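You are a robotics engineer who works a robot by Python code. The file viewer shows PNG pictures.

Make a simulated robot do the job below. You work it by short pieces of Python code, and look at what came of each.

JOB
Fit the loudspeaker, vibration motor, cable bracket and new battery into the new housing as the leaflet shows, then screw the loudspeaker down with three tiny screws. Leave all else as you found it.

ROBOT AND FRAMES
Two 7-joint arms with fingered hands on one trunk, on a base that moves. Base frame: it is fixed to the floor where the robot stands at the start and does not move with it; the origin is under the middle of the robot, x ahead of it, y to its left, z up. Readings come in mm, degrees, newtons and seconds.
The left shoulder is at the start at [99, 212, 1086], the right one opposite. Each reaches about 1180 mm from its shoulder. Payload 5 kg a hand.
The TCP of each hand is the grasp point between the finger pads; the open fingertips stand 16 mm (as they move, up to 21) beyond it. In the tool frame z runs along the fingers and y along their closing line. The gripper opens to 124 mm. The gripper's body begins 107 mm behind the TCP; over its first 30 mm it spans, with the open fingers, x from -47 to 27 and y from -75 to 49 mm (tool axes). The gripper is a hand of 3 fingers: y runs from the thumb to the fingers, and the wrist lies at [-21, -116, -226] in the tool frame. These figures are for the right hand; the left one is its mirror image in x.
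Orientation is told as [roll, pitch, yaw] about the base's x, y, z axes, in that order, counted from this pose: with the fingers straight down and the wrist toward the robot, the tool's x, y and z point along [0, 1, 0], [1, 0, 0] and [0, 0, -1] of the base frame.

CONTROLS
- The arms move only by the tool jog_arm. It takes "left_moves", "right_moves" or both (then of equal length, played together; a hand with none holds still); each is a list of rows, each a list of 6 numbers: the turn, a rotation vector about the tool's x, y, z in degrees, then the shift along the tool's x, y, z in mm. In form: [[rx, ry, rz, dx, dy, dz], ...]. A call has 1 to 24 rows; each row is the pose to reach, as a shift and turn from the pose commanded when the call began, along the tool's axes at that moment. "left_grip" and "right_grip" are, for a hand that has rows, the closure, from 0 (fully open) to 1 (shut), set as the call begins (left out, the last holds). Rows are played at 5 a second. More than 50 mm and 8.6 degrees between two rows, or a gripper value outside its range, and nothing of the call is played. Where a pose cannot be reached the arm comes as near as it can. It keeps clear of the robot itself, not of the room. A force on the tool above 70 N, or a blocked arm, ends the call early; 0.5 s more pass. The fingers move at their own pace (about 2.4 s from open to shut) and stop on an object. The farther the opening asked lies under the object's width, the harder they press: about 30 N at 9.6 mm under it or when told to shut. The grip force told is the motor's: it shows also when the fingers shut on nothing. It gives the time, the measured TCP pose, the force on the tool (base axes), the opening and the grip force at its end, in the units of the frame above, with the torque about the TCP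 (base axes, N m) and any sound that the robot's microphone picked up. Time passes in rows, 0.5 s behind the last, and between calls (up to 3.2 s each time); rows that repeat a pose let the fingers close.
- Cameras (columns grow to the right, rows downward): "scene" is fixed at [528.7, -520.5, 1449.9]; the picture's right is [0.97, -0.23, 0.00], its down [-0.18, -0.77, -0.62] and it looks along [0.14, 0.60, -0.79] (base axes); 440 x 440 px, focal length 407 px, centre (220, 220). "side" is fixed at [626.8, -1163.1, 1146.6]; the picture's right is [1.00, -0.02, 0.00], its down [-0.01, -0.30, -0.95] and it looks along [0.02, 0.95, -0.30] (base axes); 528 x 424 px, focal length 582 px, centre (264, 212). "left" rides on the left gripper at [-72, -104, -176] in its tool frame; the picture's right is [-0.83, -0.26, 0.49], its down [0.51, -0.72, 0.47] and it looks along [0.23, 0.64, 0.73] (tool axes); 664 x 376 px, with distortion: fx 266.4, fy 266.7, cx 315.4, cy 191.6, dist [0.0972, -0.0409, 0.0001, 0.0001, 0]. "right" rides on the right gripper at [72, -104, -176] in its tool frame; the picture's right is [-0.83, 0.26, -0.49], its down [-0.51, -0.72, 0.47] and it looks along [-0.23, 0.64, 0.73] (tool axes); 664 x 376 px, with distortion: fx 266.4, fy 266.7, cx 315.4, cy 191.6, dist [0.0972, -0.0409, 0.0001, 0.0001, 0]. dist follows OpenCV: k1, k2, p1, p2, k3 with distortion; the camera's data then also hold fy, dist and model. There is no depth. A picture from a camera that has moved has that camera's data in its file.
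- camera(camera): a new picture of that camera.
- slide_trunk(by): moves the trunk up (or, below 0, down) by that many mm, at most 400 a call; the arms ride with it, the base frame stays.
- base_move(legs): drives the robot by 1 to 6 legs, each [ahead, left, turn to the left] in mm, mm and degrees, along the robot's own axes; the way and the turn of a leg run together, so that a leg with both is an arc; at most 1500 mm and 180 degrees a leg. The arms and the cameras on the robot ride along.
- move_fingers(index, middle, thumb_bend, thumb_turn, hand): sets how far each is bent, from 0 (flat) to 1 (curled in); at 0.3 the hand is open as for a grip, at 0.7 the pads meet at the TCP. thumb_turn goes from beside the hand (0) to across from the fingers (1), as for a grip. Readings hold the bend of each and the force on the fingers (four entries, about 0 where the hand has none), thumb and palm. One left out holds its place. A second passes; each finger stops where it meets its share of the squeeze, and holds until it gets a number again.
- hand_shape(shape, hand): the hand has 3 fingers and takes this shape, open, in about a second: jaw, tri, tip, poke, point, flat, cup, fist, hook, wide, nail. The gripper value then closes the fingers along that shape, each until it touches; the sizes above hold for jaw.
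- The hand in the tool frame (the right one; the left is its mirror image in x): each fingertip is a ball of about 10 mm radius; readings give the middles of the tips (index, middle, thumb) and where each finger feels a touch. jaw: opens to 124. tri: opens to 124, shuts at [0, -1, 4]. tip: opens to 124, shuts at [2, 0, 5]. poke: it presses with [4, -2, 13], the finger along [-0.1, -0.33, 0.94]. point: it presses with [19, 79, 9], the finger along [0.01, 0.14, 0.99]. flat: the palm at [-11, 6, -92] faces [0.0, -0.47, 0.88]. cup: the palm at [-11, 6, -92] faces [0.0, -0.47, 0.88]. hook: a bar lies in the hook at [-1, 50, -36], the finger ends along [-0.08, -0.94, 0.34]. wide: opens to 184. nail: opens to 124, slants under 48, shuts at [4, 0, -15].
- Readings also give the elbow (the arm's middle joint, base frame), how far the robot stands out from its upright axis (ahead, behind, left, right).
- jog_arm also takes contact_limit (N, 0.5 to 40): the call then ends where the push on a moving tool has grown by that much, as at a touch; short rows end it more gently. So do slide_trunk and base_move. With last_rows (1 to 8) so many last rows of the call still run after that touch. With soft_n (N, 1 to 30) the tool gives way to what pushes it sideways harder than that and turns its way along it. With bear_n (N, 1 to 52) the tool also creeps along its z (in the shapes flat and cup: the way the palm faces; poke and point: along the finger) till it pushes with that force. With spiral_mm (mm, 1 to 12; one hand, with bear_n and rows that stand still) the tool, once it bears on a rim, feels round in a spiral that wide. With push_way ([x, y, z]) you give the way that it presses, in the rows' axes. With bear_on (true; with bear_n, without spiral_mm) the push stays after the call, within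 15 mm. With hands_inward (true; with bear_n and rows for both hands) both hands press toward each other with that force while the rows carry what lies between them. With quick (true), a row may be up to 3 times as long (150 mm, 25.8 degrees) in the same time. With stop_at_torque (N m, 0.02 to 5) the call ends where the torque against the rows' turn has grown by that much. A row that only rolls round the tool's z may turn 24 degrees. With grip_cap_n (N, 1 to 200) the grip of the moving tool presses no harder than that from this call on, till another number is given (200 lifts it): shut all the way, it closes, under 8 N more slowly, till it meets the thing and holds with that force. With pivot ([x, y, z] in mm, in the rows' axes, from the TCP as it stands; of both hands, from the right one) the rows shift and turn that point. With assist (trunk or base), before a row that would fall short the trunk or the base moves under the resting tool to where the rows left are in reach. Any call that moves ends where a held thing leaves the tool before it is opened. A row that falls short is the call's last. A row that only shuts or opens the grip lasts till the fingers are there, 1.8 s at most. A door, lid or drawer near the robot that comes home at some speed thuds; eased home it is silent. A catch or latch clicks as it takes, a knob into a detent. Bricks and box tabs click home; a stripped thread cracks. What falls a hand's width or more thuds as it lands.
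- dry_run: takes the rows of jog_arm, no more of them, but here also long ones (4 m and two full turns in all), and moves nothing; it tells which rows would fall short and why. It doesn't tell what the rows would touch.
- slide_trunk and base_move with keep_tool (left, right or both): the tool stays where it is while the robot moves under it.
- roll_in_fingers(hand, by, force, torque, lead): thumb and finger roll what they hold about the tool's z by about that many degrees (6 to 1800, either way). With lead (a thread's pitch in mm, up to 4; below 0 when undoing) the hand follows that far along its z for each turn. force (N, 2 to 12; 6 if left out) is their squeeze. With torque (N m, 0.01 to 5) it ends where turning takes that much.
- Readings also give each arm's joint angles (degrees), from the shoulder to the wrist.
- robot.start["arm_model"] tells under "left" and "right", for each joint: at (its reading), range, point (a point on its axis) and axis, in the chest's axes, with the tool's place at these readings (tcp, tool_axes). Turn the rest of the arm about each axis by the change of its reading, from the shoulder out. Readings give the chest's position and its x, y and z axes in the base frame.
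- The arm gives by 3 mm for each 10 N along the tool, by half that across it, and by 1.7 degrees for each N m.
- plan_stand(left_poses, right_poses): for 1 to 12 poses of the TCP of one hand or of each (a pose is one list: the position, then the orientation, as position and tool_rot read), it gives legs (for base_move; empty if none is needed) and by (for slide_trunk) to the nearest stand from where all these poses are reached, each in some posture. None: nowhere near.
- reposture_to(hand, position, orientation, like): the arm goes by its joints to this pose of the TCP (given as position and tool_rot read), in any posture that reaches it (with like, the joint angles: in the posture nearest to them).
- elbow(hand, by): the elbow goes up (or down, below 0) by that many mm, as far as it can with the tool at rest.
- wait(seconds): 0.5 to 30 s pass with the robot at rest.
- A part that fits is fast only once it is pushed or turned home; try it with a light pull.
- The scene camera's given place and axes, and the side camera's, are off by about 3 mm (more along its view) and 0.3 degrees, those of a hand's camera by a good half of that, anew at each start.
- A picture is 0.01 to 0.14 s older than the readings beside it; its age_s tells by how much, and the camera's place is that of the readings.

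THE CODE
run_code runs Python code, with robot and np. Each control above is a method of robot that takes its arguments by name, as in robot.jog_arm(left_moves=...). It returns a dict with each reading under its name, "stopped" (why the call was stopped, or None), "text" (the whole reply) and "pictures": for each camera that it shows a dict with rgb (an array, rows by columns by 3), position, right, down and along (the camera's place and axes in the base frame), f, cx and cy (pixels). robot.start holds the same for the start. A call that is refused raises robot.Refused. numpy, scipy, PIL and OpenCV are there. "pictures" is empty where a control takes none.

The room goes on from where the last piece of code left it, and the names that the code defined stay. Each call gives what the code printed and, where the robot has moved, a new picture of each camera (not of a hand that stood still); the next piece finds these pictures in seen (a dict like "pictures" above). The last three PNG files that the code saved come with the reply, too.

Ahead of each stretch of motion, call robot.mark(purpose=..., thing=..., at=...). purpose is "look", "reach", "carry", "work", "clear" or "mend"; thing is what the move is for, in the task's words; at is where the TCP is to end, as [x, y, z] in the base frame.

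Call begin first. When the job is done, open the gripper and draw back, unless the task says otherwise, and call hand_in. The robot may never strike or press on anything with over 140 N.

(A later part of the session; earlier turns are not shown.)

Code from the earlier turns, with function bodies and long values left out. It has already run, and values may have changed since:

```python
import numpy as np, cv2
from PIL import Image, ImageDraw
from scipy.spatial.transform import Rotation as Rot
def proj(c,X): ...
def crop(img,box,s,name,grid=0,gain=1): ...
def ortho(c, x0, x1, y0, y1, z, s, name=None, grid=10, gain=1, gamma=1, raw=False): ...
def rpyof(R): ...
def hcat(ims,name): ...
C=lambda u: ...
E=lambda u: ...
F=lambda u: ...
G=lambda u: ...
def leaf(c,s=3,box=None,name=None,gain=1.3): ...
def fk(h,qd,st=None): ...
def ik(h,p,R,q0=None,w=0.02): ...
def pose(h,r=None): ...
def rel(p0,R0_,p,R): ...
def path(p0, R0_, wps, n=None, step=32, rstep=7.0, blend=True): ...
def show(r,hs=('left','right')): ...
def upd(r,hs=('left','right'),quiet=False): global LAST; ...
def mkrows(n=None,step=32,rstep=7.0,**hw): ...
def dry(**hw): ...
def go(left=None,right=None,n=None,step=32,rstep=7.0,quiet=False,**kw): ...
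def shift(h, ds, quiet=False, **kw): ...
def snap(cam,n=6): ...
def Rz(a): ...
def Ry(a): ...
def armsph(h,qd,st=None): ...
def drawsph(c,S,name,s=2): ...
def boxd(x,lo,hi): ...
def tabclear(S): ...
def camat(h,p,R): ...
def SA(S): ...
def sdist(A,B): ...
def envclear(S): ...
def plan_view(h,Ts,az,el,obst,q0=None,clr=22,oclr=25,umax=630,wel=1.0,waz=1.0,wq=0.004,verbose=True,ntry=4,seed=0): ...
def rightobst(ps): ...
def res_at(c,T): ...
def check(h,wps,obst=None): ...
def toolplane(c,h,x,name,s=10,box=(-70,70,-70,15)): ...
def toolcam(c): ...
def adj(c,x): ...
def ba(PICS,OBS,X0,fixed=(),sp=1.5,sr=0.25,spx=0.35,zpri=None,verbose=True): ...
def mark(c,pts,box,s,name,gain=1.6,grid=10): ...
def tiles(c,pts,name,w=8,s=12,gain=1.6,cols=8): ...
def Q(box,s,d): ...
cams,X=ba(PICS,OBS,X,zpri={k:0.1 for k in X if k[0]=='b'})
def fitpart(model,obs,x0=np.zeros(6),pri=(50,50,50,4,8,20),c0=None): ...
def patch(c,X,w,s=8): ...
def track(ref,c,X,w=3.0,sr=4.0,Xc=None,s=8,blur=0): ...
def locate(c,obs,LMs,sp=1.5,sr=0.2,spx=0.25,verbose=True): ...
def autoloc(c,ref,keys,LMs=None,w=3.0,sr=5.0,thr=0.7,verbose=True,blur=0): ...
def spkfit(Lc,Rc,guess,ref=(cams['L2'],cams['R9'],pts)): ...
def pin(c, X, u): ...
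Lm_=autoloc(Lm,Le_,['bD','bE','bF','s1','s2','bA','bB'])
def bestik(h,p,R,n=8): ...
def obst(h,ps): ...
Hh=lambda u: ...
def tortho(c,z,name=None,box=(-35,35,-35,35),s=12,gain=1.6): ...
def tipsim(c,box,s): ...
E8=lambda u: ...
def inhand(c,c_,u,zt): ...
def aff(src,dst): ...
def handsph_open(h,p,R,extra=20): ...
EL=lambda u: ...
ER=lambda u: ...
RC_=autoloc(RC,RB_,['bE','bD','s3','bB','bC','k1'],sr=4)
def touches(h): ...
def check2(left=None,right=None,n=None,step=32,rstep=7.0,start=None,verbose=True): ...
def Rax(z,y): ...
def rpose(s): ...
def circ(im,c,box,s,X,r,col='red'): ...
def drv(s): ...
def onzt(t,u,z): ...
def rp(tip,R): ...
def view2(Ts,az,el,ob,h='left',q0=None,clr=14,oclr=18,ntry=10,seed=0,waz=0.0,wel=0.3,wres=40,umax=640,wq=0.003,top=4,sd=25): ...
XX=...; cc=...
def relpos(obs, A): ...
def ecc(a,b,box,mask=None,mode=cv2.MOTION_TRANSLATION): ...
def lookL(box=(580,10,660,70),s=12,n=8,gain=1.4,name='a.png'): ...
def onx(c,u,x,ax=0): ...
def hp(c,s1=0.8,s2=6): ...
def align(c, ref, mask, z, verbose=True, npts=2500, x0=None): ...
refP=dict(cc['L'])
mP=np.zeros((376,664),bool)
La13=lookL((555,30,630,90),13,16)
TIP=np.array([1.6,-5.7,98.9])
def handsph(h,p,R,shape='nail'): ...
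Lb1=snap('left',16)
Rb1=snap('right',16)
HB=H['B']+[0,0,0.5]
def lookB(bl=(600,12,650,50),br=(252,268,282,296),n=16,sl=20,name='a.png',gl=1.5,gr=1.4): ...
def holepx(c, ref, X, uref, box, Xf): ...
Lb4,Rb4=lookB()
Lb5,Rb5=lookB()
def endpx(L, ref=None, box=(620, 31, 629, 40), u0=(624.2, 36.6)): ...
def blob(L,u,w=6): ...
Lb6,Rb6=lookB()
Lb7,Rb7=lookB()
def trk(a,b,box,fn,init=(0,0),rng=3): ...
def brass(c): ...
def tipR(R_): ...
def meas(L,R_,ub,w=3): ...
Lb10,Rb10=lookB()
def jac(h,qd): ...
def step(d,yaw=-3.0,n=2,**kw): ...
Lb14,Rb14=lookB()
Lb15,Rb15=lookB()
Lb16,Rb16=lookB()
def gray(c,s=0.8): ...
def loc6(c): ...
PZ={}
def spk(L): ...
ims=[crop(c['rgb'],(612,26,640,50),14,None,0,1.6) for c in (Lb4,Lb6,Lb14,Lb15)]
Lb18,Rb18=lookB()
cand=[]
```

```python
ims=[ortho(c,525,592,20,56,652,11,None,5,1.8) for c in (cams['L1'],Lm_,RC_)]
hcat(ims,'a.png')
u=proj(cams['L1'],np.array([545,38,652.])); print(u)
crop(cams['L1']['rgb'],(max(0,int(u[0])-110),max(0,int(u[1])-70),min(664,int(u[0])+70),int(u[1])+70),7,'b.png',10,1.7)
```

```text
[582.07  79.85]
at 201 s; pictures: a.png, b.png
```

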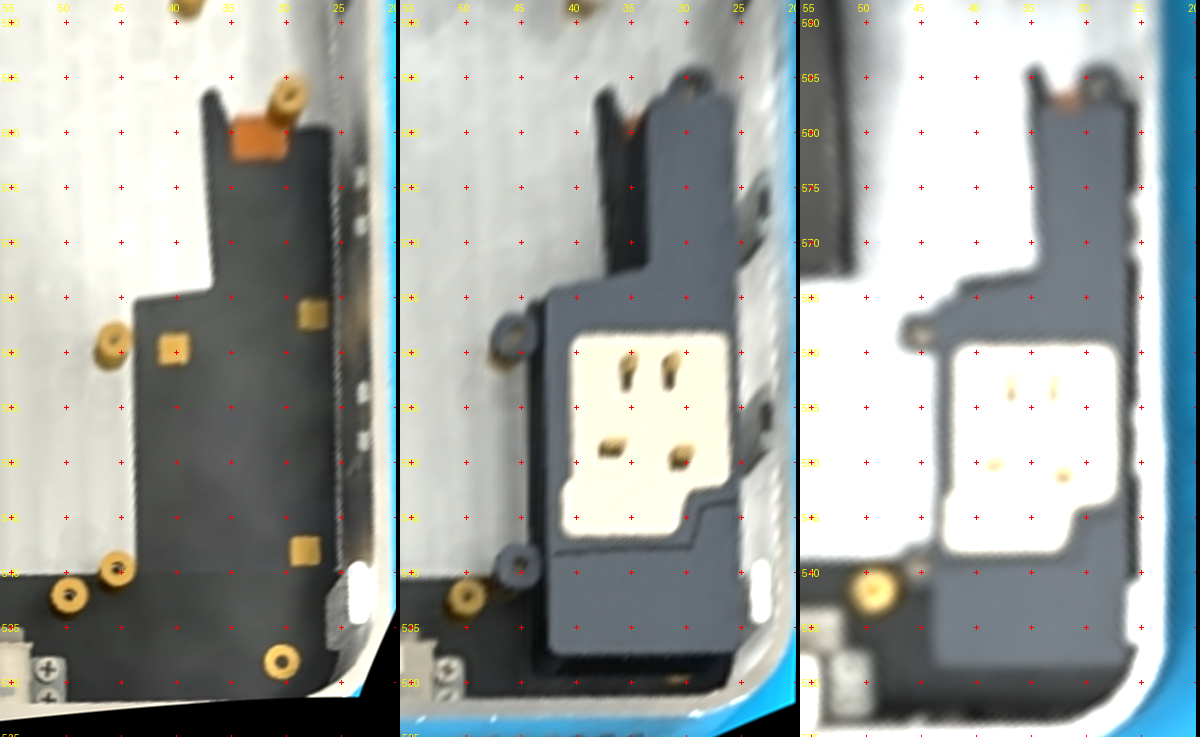

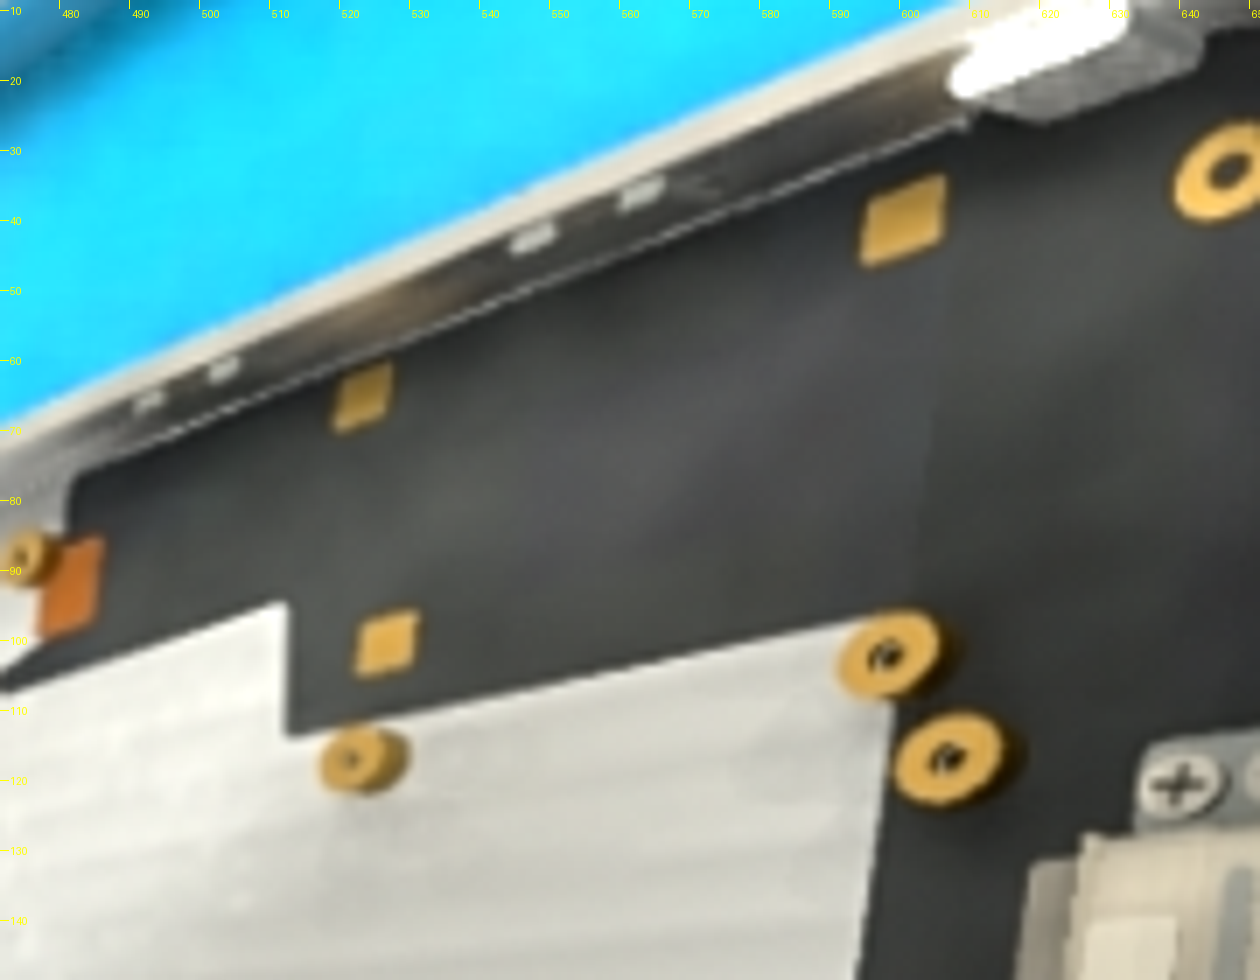

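```python
robot.mark(purpose='carry',thing='first tiny screw',at=[565.3,46.5,754])
def sstep(d,hold=4,n=1,**kw):
    d=np.array(d,float); return shift('right',[d*(k+1)/n for k in range(n)]+[d]*hold,**kw)
r=shift('right',[(-0.6,-0.3,0.5),(-1.0,-0.5,1.2)]+[(-1.0,-0.5,1.2)]*4)
Lb19,Rb19=lookB(); d=meas(Lb19,Rb19,(627,36),6); print('speaker',spk(Lb19),tipR(Rb19))
```

```text
t 201.9 stopped: None
  right [565.7, 47.8, 753.1] [0.0, 0.0, 53.3] F [0.1, 0.0, 0.2] T [0.01, -0.01, 0.02] w 0.0 g 5.1 ff [6.3, 0.0, 0.1, 0.1, 6.0, 0.1]
     tips [[4.2, 4.8, 5.3], [-13.5, -3.0, -68.0], [0.9, -15.9, 3.5]] q [57.2, 27.2, -46.6, 122.7, 37.2, -79.3, 7.6]
   > left_mean force: [-0.11, 0.36, 0.16]
   > right_mean force: [0.36, 0.17, 0.65]
   > right_touch: [[0.1, -1.3, 5.0], -, [-0.9, -7.7, 4.3]]
   > right joints allow a turn about the tool's z of: [120.0, -210.0]
hole [629.83  37.69] [264.44 281.81] blob [631.71  36.71] 146 head offset [-0.57  0.71  2.78] [-0.65  0.19]
speaker [-0.92 -0.09] [264.9  280.54]
at 202 s; pictures: scene, side, a.png
```

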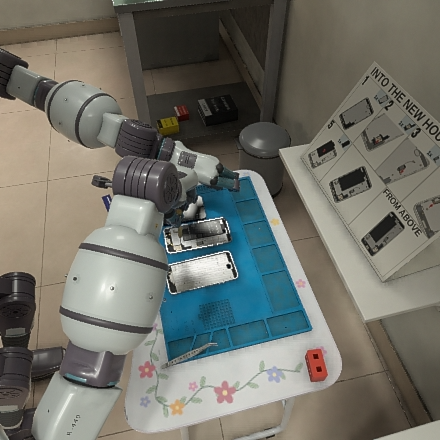

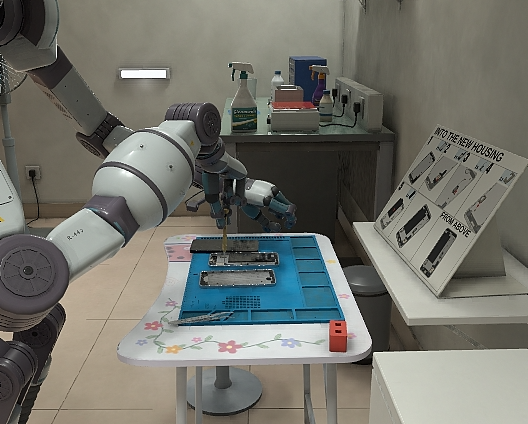

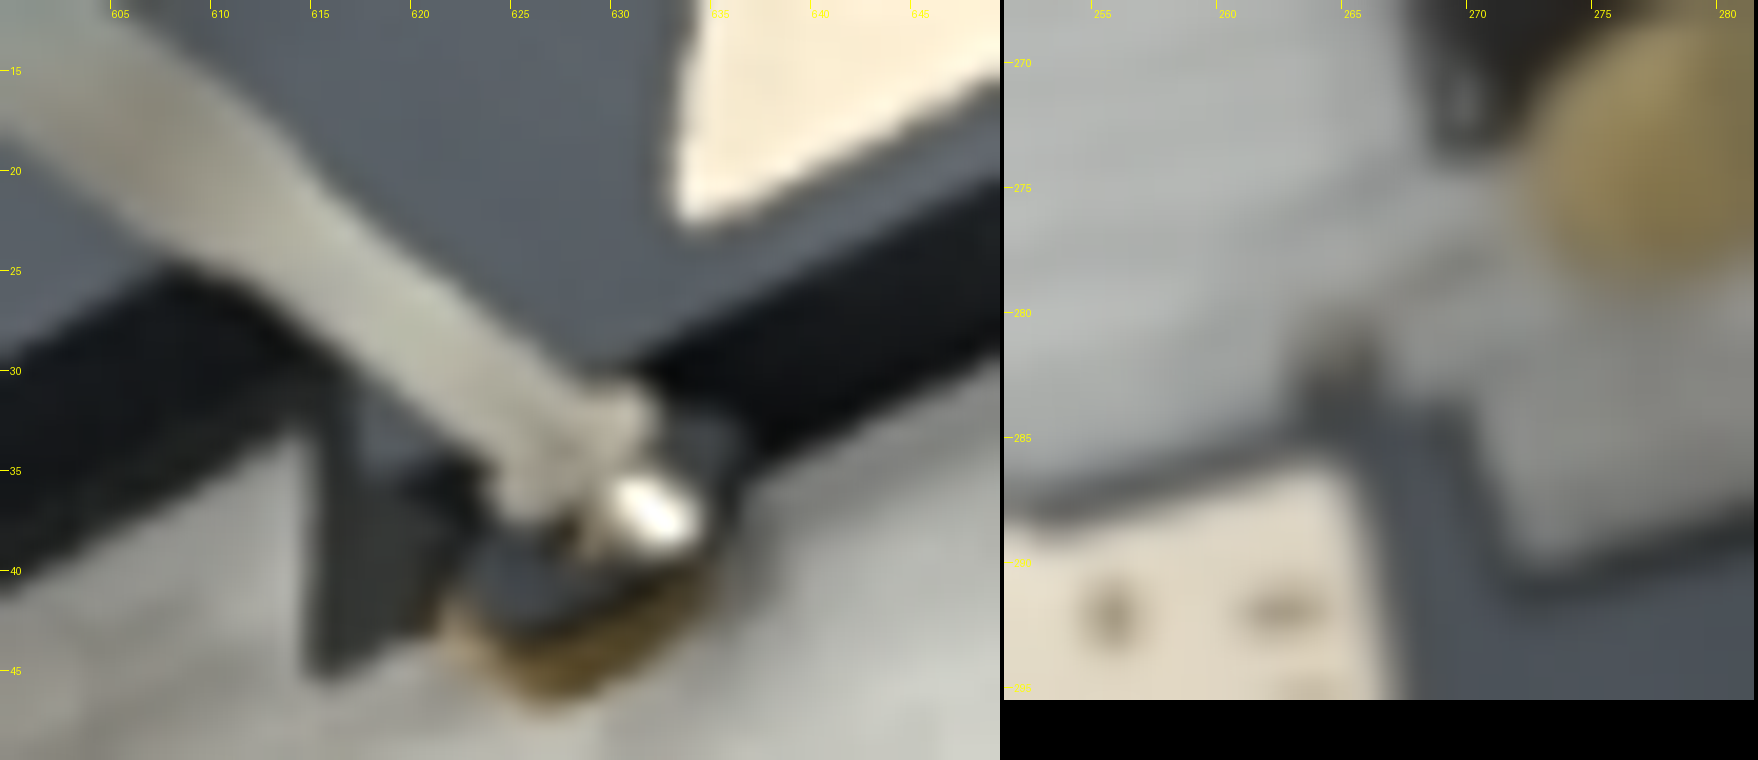

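```python
r=shift('right',[(0,0,0.8),(0,0,1.5)]+[(0,0,1.5)]*4)
Lb20,Rb20=lookB(); d=meas(Lb20,Rb20,(628,35),6); print('speaker',spk(Lb20),tipR(Rb20))
```

```text
t 203.3 stopped: None
  right [565.8, 46.1, 755.7] [0.0, 0.0, 53.3] F [-0.1, 0.5, 0.0] T [-0.02, -0.03, 0.0] w 0.0 g 4.1 ff [6.2, 0.1, 0.0, 0.1, 5.9, 0.1]
     tips [[4.2, 4.8, 5.3], [-13.5, -3.0, -68.0], [0.9, -15.9, 3.5]] q [57.3, 27.2, -46.6, 122.8, 37.3, -79.5, 7.7]
   > left_mean force: [0.01, -0.01, -0.02]
   > right_mean force: [0.41, 0.07, 0.06]
   > right_touch: [[-0.8, -1.0, 5.5], -, [-0.5, -6.5, 4.4]]
   > right joints allow a turn about the tool's z of: [120.0, -210.0]
hole [629.7   37.47] [263.8  282.04] blob [627.55  33.94] 142 head offset [-0.04 -0.03  4.06] [-0.42  0.11]
speaker [-0.94 -0.02] [265.26 281.11]
at 203 s; pictures: scene, side, a.png
```

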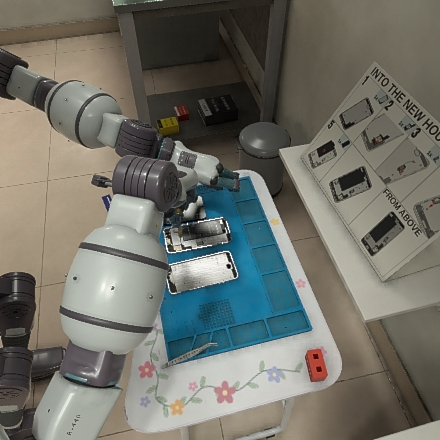

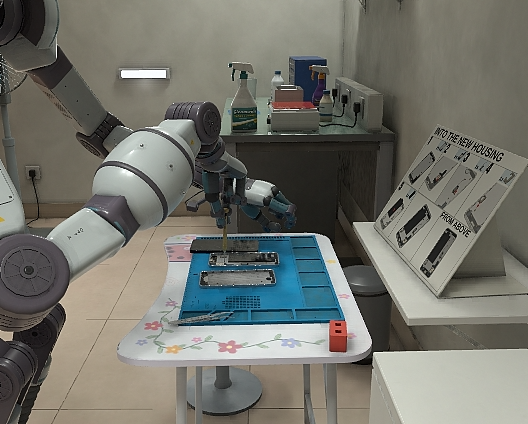

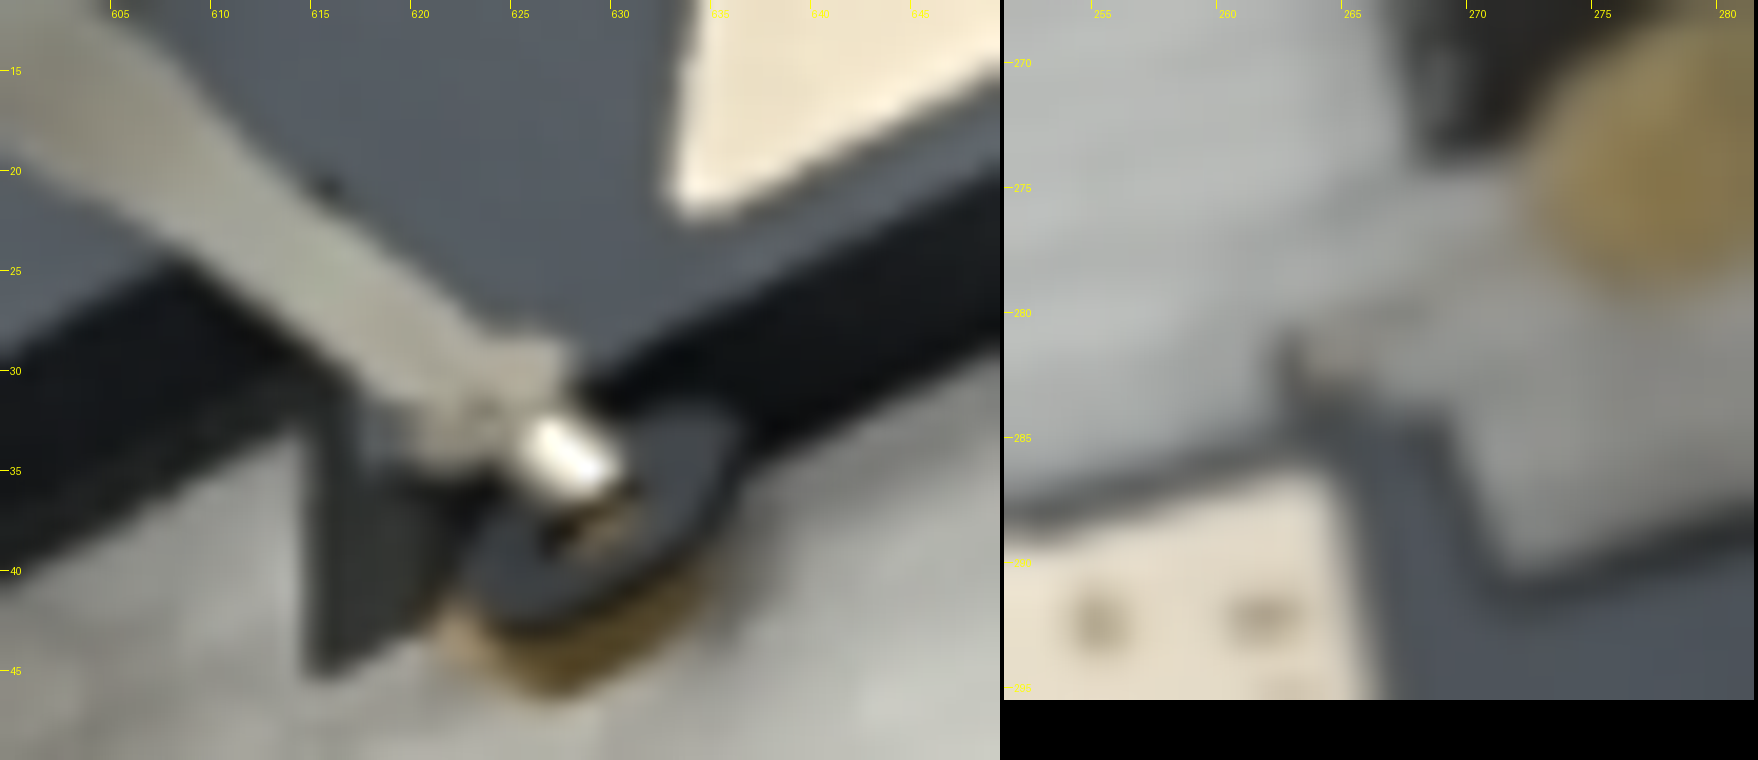

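```python
r=sstep((0,0,-1.1),4,2)
Lb21,Rb21=lookB(); d=meas(Lb21,Rb21,(629,36),5); print('speaker',spk(Lb21),tipR(Rb21))
```

```text
t 204.6 stopped: None
  right [566.4, 44.8, 755.4] [0.0, 0.0, 53.3] F [0.0, -0.6, -1.2] T [0.02, 0.02, 0.0] w 0.0 g 4.5 ff [6.2, 0.0, 0.0, 0.0, 5.9, 0.0]
     tips [[4.2, 4.8, 5.3], [-13.5, -3.0, -68.0], [0.9, -15.9, 3.5]] q [57.2, 27.2, -46.6, 122.7, 37.2, -79.3, 7.6]
   > left_mean force: [-0.12, 0.16, 0.25]
   > right_mean force: [-0.18, 0.11, -0.38]
   > right_touch: [[-0.2, -1.0, 4.9], -, [-0.9, -8.0, 3.8]]
   > right joints allow a turn about the tool's z of: [120.0, -210.0]
hole [629.73  37.42] [264.19 281.77] blob [630.    35.84] 140 head offset [-0.03 -0.06  2.74] [-0.41  0.1 ]
speaker [-0.98 -0.03] [265.21 281.16]
at 205 s; pictures: scene, side, a.png
```

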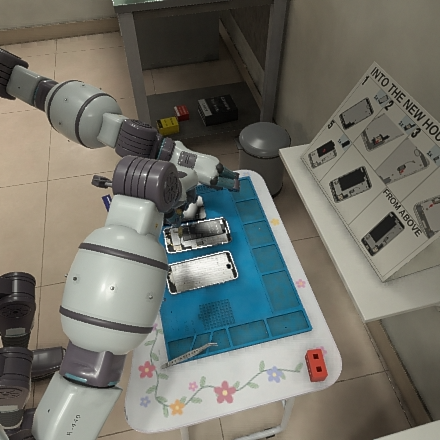

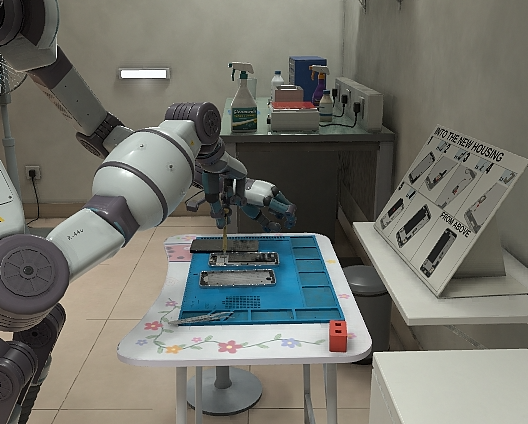

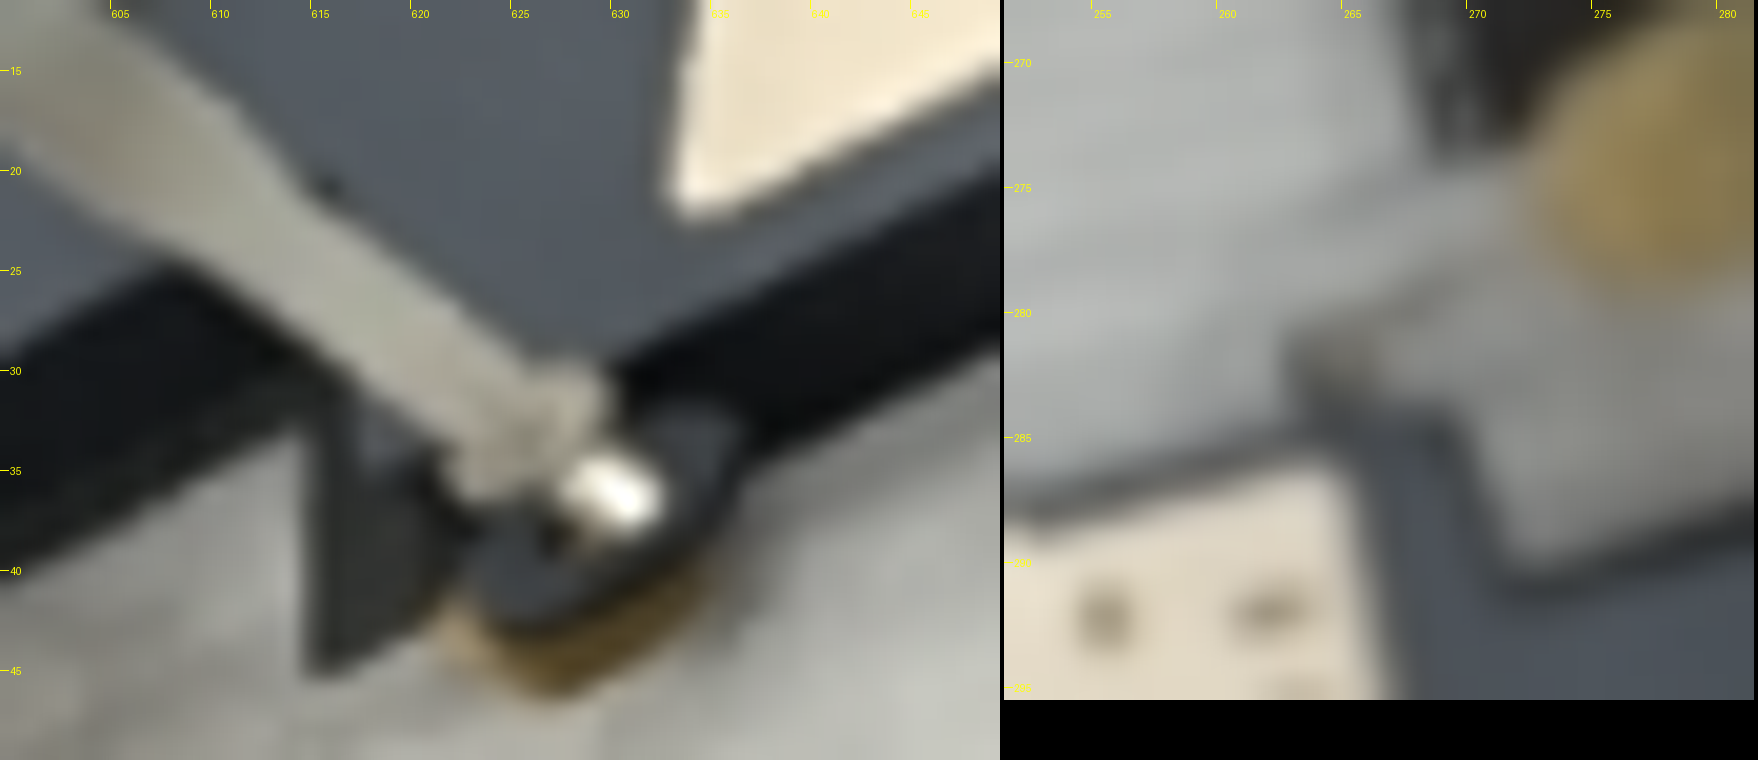

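```python
r=shift('right',[(0.15,0,-0.1),(0.25,0,-0.35)]+[(0.25,0,-0.35)]*4)
Lb22,Rb22=lookB(); d=meas(Lb22,Rb22,(629.5,37),4); print('speaker',spk(Lb22),tipR(Rb22))
```

```text
t 205.9 stopped: None
  right [566.4, 44.8, 755.4] [0.0, 0.0, 53.3] F [0.6, -0.2, -0.5] T [0.05, 0.02, 0.01] w 0.0 g 4.6 ff [6.2, 0.1, 0.0, 0.1, 5.9, 0.0]
     tips [[4.2, 4.8, 5.3], [-13.5, -3.0, -68.0], [0.9, -15.9, 3.5]] q [57.2, 27.2, -46.6, 122.7, 37.2, -79.3, 7.6]
   > left_mean force: [-0.11, -0.15, -0.29]
   > right_mean force: [-0.12, 0.53, -0.49]
   > right_touch: [[0.3, -1.5, 5.7], -, [-0.9, -7.8, 3.7]]
   > right joints allow a turn about the tool's z of: [120.0, -210.0]
hole [629.72  37.46] [264.18 281.77] blob [629.83  35.82] 137 head offset [-0.03 -0.05  2.81] [-0.39  0.11]
speaker [-0.96 -0.02] [265.22 281.14]
at 206 s; pictures: scene, side, a.png
```

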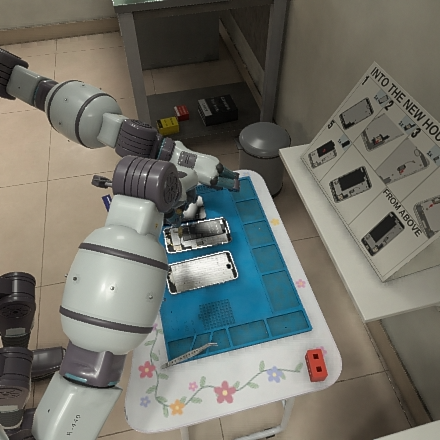

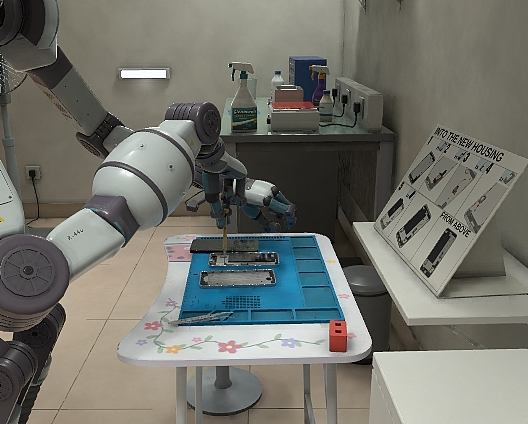

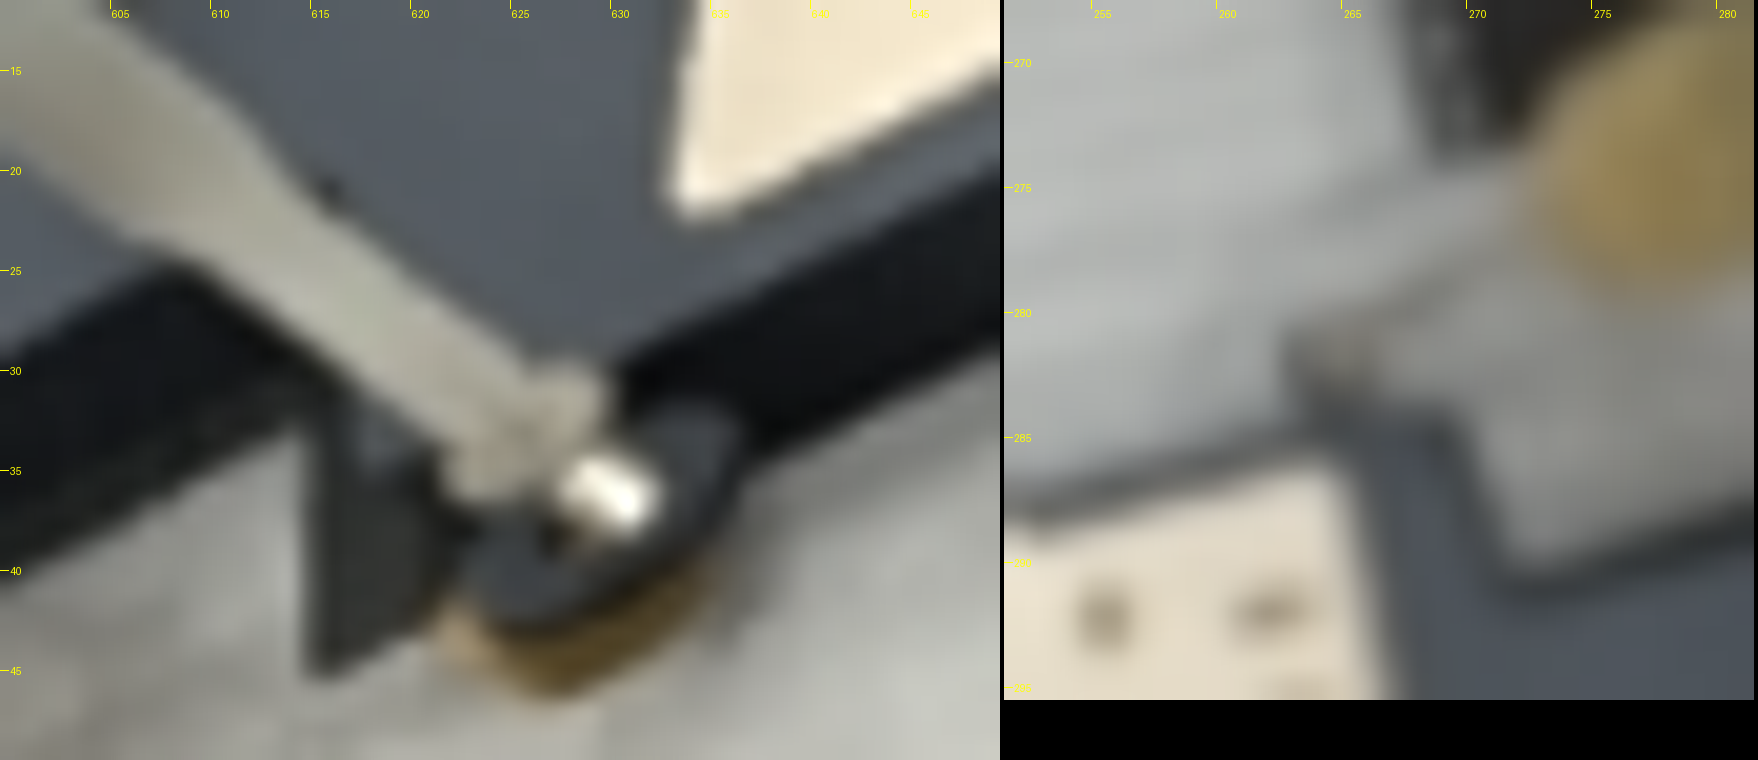

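```python
for i in range(17,23): PZ[i]=loc6(globals()['Rb%d'%i])
p0,R0_,_,_=PZ[22]
for i in range(2,23):
    p1,R1_t,n_,e=PZ[i]; w=np.degrees(Rot.from_matrix(R1_t@R0_.T).as_rotvec()); st=globals()['Rb%d'%i]['st']
    print(i,'dTCP',(p1-p0).round(2),'dtip',((p1+R1_t@TIP)-(p0+R0_@TIP)).round(2),'drot',w.round(2),st['right_joint angles'],st['right_position'])
```

```text
2 dTCP [-0.54 -0.87  0.57] dtip [-0.02 -1.53  0.57] drot [-0.06 -0.02  7.13] [58.8, 28.3, -47.1, 121.5, 43.1, -77.8, 0.9] [566.1, 46.1, 754.3]
3 dTCP [-1.34  0.05  1.21] dtip [-0.65 -0.67  1.22] drot [-0.1  -0.12  7.13] [58.8, 28.2, -47.1, 121.6, 43.0, -77.9, 1.1] [564.2, 46.2, 755.9]
4 dTCP [-1.64  0.59 -0.69] dtip [-0.91 -0.22 -0.69] drot [-0.16 -0.14  7.12] [58.7, 28.2, -47.2, 121.5, 42.9, -77.7, 1.0] [563.9, 47.5, 753.6]
5 dTCP [-0.56 -0.85 -0.85] dtip [ 0.14 -1.59 -0.85] drot [-0.11 -0.12  7.14] [58.7, 28.3, -47.1, 121.4, 43.0, -77.6, 0.9] [565.5, 46.3, 752.8]
6 dTCP [-0.41  0.17 -1.02] dtip [ 0.29 -0.47 -1.03] drot [-0.06 -0.12  7.15] [58.8, 28.2, -47.2, 121.3, 43.0, -77.6, 0.9] [566.8, 46.5, 754.1]
7 dTCP [-0.42  0.15 -0.97] dtip [ 0.29 -0.5  -0.98] drot [-0.06 -0.13  7.14] [58.8, 28.2, -47.2, 121.3, 43.0, -77.6, 0.9] [566.8, 46.4, 754.1]
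8 dTCP [-0.4   0.09 -0.05] dtip [ 0.3  -0.6  -0.06] drot [-0.08 -0.13  7.14] [58.8, 28.2, -47.1, 121.4, 43.0, -77.7, 0.9] [566.6, 46.4, 754.8]
9 dTCP [-0.58  0.5   0.07] dtip [ 0.14 -0.25  0.07] drot [-0.13 -0.14  7.11] [58.8, 28.1, -47.2, 121.4, 42.9, -77.8, 1.0] [565.4, 47.6, 754.5]
10 dTCP [-1.28  1.34 -0.73] dtip [-0.57  0.59 -0.74] drot [-0.12 -0.14  7.13] [58.7, 28.1, -47.3, 121.4, 42.8, -77.7, 1.0] [565.5, 47.8, 754.2]
11 dTCP [-0.71  1.07  0.61] dtip [-0.38  0.77  0.61] drot [-0.   -0.05  3.67] [57.9, 27.7, -46.8, 122.2, 39.8, -78.6, 4.8] [567.1, 46.7, 754.8]
12 dTCP [ 0.3  -1.43 -0.1 ] dtip [ 0.14 -1.38 -0.09] drot [0.03 0.09 0.08] [57.2, 27.3, -46.5, 122.8, 37.3, -79.3, 7.7] [566.2, 45.1, 754.2]
13 dTCP [-0.05 -0.53  0.04] dtip [-0.06 -0.53  0.04] drot [-0.01  0.   -0.01] [57.2, 27.2, -46.6, 122.7, 37.2, -79.3, 7.6] [565.3, 46.2, 753.0]
14 dTCP [ 0.09  0.19 -0.18] dtip [ 0.09  0.18 -0.18] drot [-0.01  0.   -0.01] [57.2, 27.2, -46.6, 122.7, 37.2, -79.3, 7.6] [565.3, 46.1, 753.0]
15 dTCP [-1.    0.41 -0.55] dtip [-0.99  0.41 -0.55] drot [-0.   -0.01 -0.  ] [57.1, 27.2, -46.7, 122.8, 37.1, -79.3, 7.7] [564.4, 47.3, 753.0]
16 dTCP [-0.99  0.44 -0.53] dtip [-0.99  0.43 -0.53] drot [-0.01  0.   -0.01] [57.1, 27.2, -46.7, 122.8, 37.1, -79.3, 7.7] [564.4, 47.4, 753.0]
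17 dTCP [ 0.01  0.24 -0.49] dtip [ 0.01  0.24 -0.49] drot [-0. -0. -0.] [57.2, 27.2, -46.6, 122.7, 37.2, -79.3, 7.6] [565.4, 46.0, 754.2]
18 dTCP [ 1.18  0.93 -0.83] dtip [ 1.21  0.96 -0.83] drot [ 0.02 -0.02  0.  ] [57.3, 27.1, -46.7, 122.5, 37.2, -79.2, 7.6] [566.3, 47.4, 752.8]
19 dTCP [-0.13  0.17 -0.6 ] dtip [-0.13  0.17 -0.6 ] drot [-0.01 -0.   -0.  ] [57.2, 27.2, -46.6, 122.7, 37.2, -79.3, 7.6] [565.7, 47.8, 753.1]
20 dTCP [ 0.02 -0.02  1.09] dtip [-0.    0.01  1.09] drot [0.02 0.01 0.01] [57.3, 27.2, -46.6, 122.8, 37.3, -79.5, 7.7] [565.8, 46.1, 755.7]
21 dTCP [-0.02  0.01 -0.  ] dtip [-0.02  0.   -0.  ] drot [-0. -0.  0.] [57.2, 27.2, -46.6, 122.7, 37.2, -79.3, 7.6] [566.4, 44.8, 755.4]
22 dTCP [0. 0. 0.] dtip [0. 0. 0.] drot [ 0.  0. -0.] [57.2, 27.2, -46.6, 122.7, 37.2, -79.3, 7.6] [566.4, 44.8, 755.4]
at 206 s; pictures: none, as the robot has not moved
```

```python
def rect(c,X,u,w=4,z0=-3,z1=7,s=60,gain=1.6,name=None,grid=True):
    c=pin(c,X,u); v=X-c['position']; v/=np.linalg.norm(v); e1=np.cross(v,[0,0,1.]); e1/=np.linalg.norm(e1); e2=np.cross(e1,v)
    a=(np.arange(int(2*w*s))+.5)/s-w; b=z1-(np.arange(int((z1-z0)*s))+.5)/s
    G=X+a[None,:,None]*e1+b[:,None,None]*e2; U=proj(c,G).astype(np.float32)
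    im=Image.fromarray(np.clip(cv2.remap(np.asarray(c['rgb'],np.float32),U[...,0],U[...,1],cv2.INTER_LANCZOS4)*gain,0,255).astype(np.uint8)); d=ImageDraw.Draw(im)
    if grid:
        for k in range(-w,w+1):
            for j in range(int(z0),int(z1)+1):
                x,y=(k+w)*s,(z1-j)*s; d.line([x-3,y,x+3,y],fill='red'); d.line([x,y-3,x,y+3],fill='red')
        d.ellipse([w*s-5,z1*s-5,w*s+5,z1*s+5],outline='lime')
    im.info['e1']=e1; im.info['v']=v
    if name: im.save(name)
    return im
ims=[rect(Lb1,HB,(627.1,35.5),z1=5,s=55),rect(Lb20,HB,(629.7,37.47),z1=5,s=55),rect(Lb22,HB,(629.72,37.46),z1=5,s=55),rect(Lb4,HB,(626.35,39.49),z1=5,s=55)]
print(ims[0].info); hcat(ims,'a.png')
```

```text
{'e1': array([-0.87, -0.49,  0.  ]), 'v': array([ 0.41, -0.72, -0.57])}
at 206 s; pictures: a.png
```

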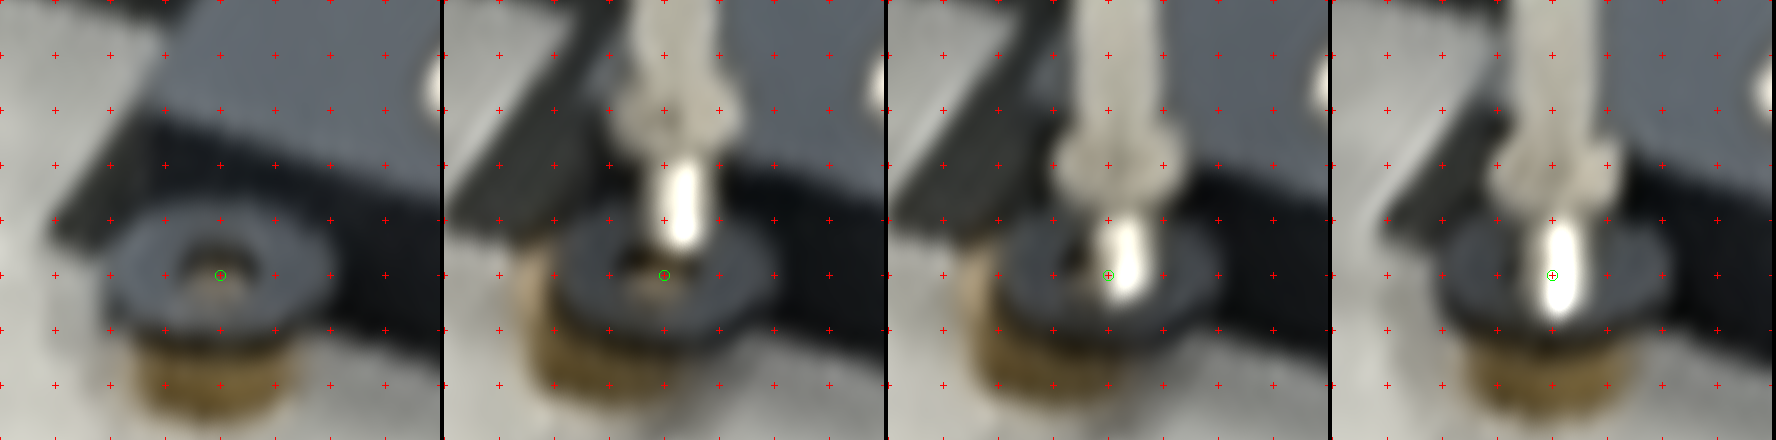

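```python
La13_=align(La13,refP,mP,650.8)
X13=onx(La13_,(585.3,55.3),720.2); print(X13)
X1=XX['a']
ims=[rect(La13_,X13,(585.3,55.3),w=3,z0=-4,z1=3,s=80,gain=1.5),rect(cc['L'],X1,(619.8,42.9),w=3,z0=-2,z1=5,s=80,gain=1.3),rect(Lb22,HB,(629.72,37.46),w=3,z0=-2,z1=5,s=80,gain=1.4)]
print([i.info['v'] for i in ims]); hcat(ims,'a.png')
```

```text
align [-0.13 -0.59  2.41  0.02 -0.07 -0.  ] rms 1.09
[720.2  162.56 657.65]
[array([ 0.84,  0.11, -0.53]), array([ 0.83,  0.06, -0.56]), array([ 0.4 , -0.71, -0.57])]
at 206 s; pictures: a.png
```

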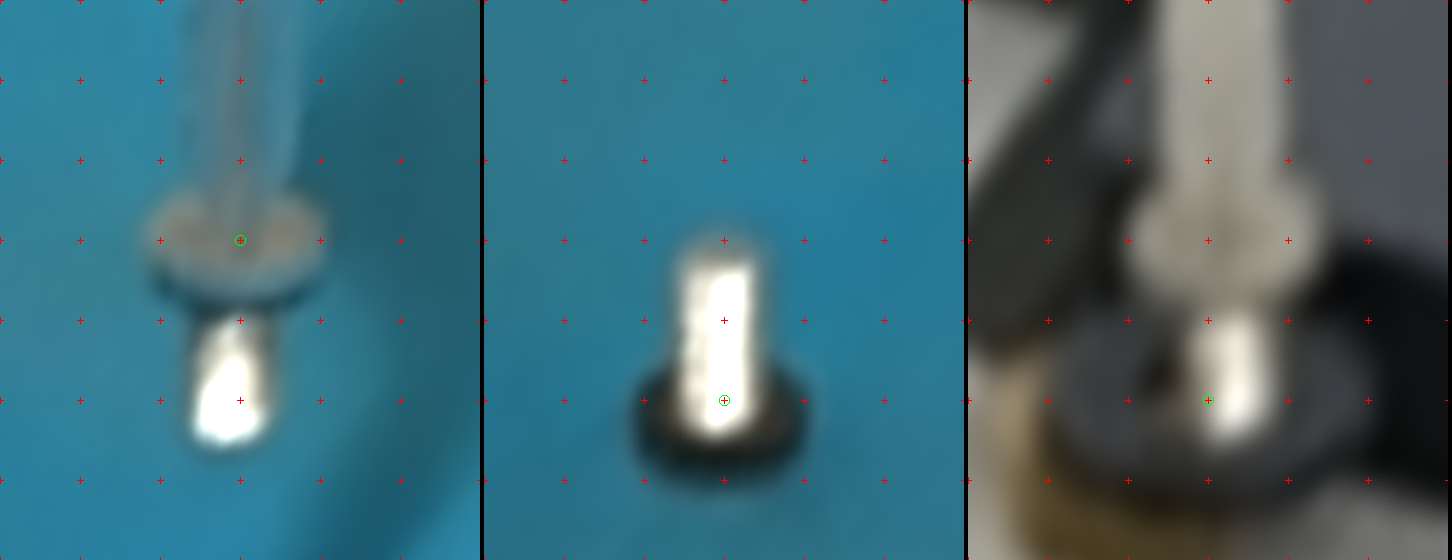

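```python
def uhole(L): return holepx(L,Lb1,HB,(627.1,35.5),(624,10,645,30),653.7)[0]
ims=[rect(c,HB,uhole(c),w=3,z0=-2,z1=4,s=50,gain=1.5) for c in (Lb5,Lb10,Lb14,Lb15,Lb19,Lb22)]
hcat(ims,'a.png')
ims=[crop(c['rgb'],(258,274,274,290),22,None,2,1.6) for c in (Rb1,Rb14,Rb19,Rb20,Rb22)]; hcat(ims,'b.png')
```

```text
at 206 s; pictures: a.png, b.png
```

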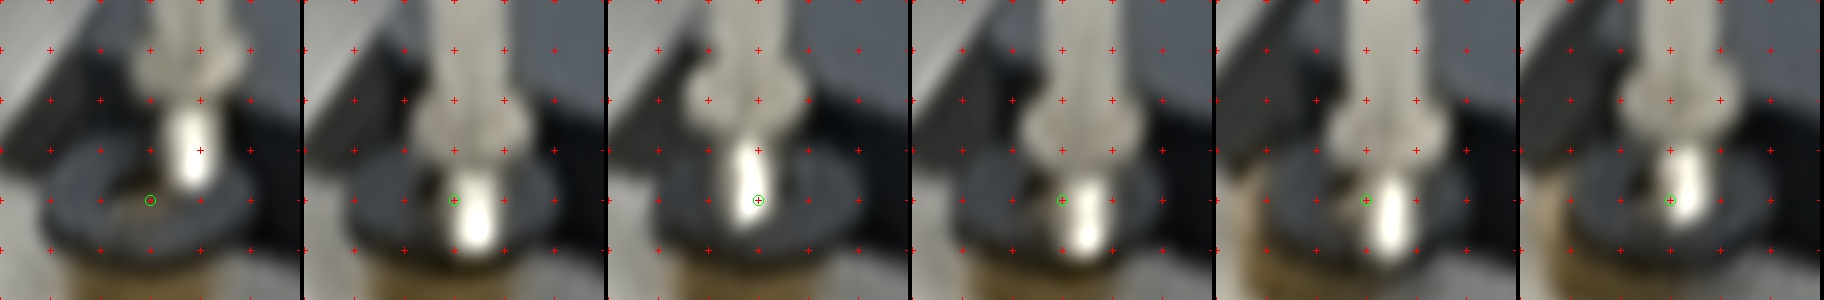

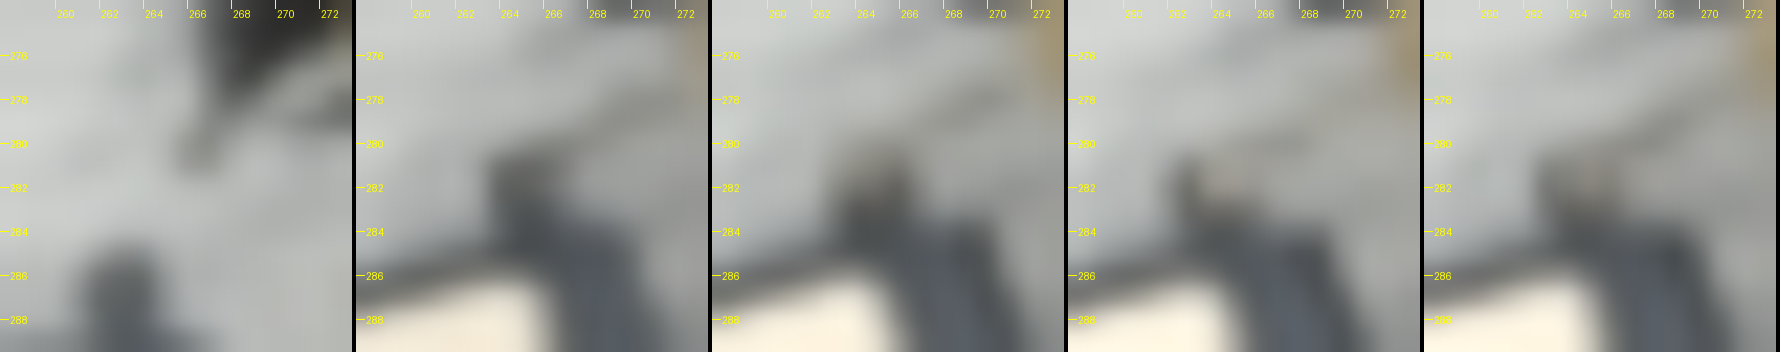

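```python
def headfit(L,X,u,guess,view=False):
    # symmetric-template fit of the screw (head+shank) in the rectified view against a reference rectified view
    im=np.asarray(rect(L,X,u,w=4,z0=-3,z1=7,s=20,gain=1,grid=False),np.float32).min(2); im/=im.mean()
    m=cv2.matchTemplate(im,TPL,cv2.TM_CCOEFF_NORMED); i,j=np.unravel_index(m.argmax(),m.shape)
    di=.5*(m[i-1,j]-m[i+1,j])/(m[i-1,j]-2*m[i,j]+m[i+1,j]) if 0<i<m.shape[0]-1 else 0; dj=.5*(m[i,j-1]-m[i,j+1])/(m[i,j-1]-2*m[i,j]+m[i,j+1]) if 0<j<m.shape[1]-1 else 0
    return np.array([0.2+(j+dj-54)/20,2.0-(i+di-70)/20]).round(2),round(float(m.max()),2)
_t=np.asarray(rect(Lb22,HB,uhole(Lb22),w=4,z0=-3,z1=7,s=20,gain=1,grid=False),np.float32).min(2); TPL=(_t/_t.mean())[70:156,54:114].copy()
for c in (Lb4,Lb5,Lb14,Lb19,Lb20,Lb22): print(headfit(c,HB,uhole(c),None))
r=shift('right',[(0,0,0,0,0,2),(0,0,0,0,0,4)]+[(0,0,0,0,0,4)]*4)
def lookH(n=16):
    L=snap('left',n); R_=snap('right',8); u=uhole(L); hf=headfit(L,HB,u,None)
    hcat([rect(L,HB,u,w=4,z0=-3,z1=5,s=70,gain=1.5),crop(R_['rgb'],(254,270,278,292),25,None,2,1.5)],'a.png')
    p1,R1_t,n_,e=loc6(R_); print('head',hf,'hand',(p1-PZ[22][0]).round(2),np.degrees(Rot.from_matrix(R1_t@PZ[22][1].T).as_rotvec()).round(2),'tipR',tipR(R_).round(2),'speaker',spk(L).round(2))
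    return L,R_
Lb23,Rb23=lookH()
```

```text
(array([0.04, 1.79]), 0.96)
(array([0.74, 2.69]), 0.94)
(array([-0.28,  2.03]), 0.97)
(array([0.39, 1.38]), 0.94)
(array([0.21, 2.92]), 0.93)
(array([0.2, 2. ]), 1.0)
t 207.2 stopped: None
  right [566.5, 45.2, 755.8] [0.2, 0.1, 57.1] F [0.6, 0.7, -0.7] T [0.01, -0.01, 0.0] w 0.0 g 4.7 ff [6.2, 0.1, 0.0, 0.1, 6.0, 0.1]
     tips [[4.2, 4.8, 5.3], [-13.5, -3.0, -68.0], [0.9, -15.9, 3.5]] q [58.1, 27.7, -46.8, 121.8, 40.7, -78.5, 4.1]
   > left_mean force: [0.07, -0.1, 0.26]
   > right_mean force: [-0.19, 0.14, -0.36]
   > right_touch: [[-0.3, -1.4, 5.2], -, [-0.5, -6.9, 4.3]]
   > right joints allow a turn about the tool's z of: [120.0, -210.0]
head (array([0.31, 2.07]), 0.99) hand [0.01 0.71 0.25] [0.02 0.27 3.83] tipR [265.27 280.93] speaker [-0.97 -0.04]
at 207 s; pictures: scene, right, side, a.png
```

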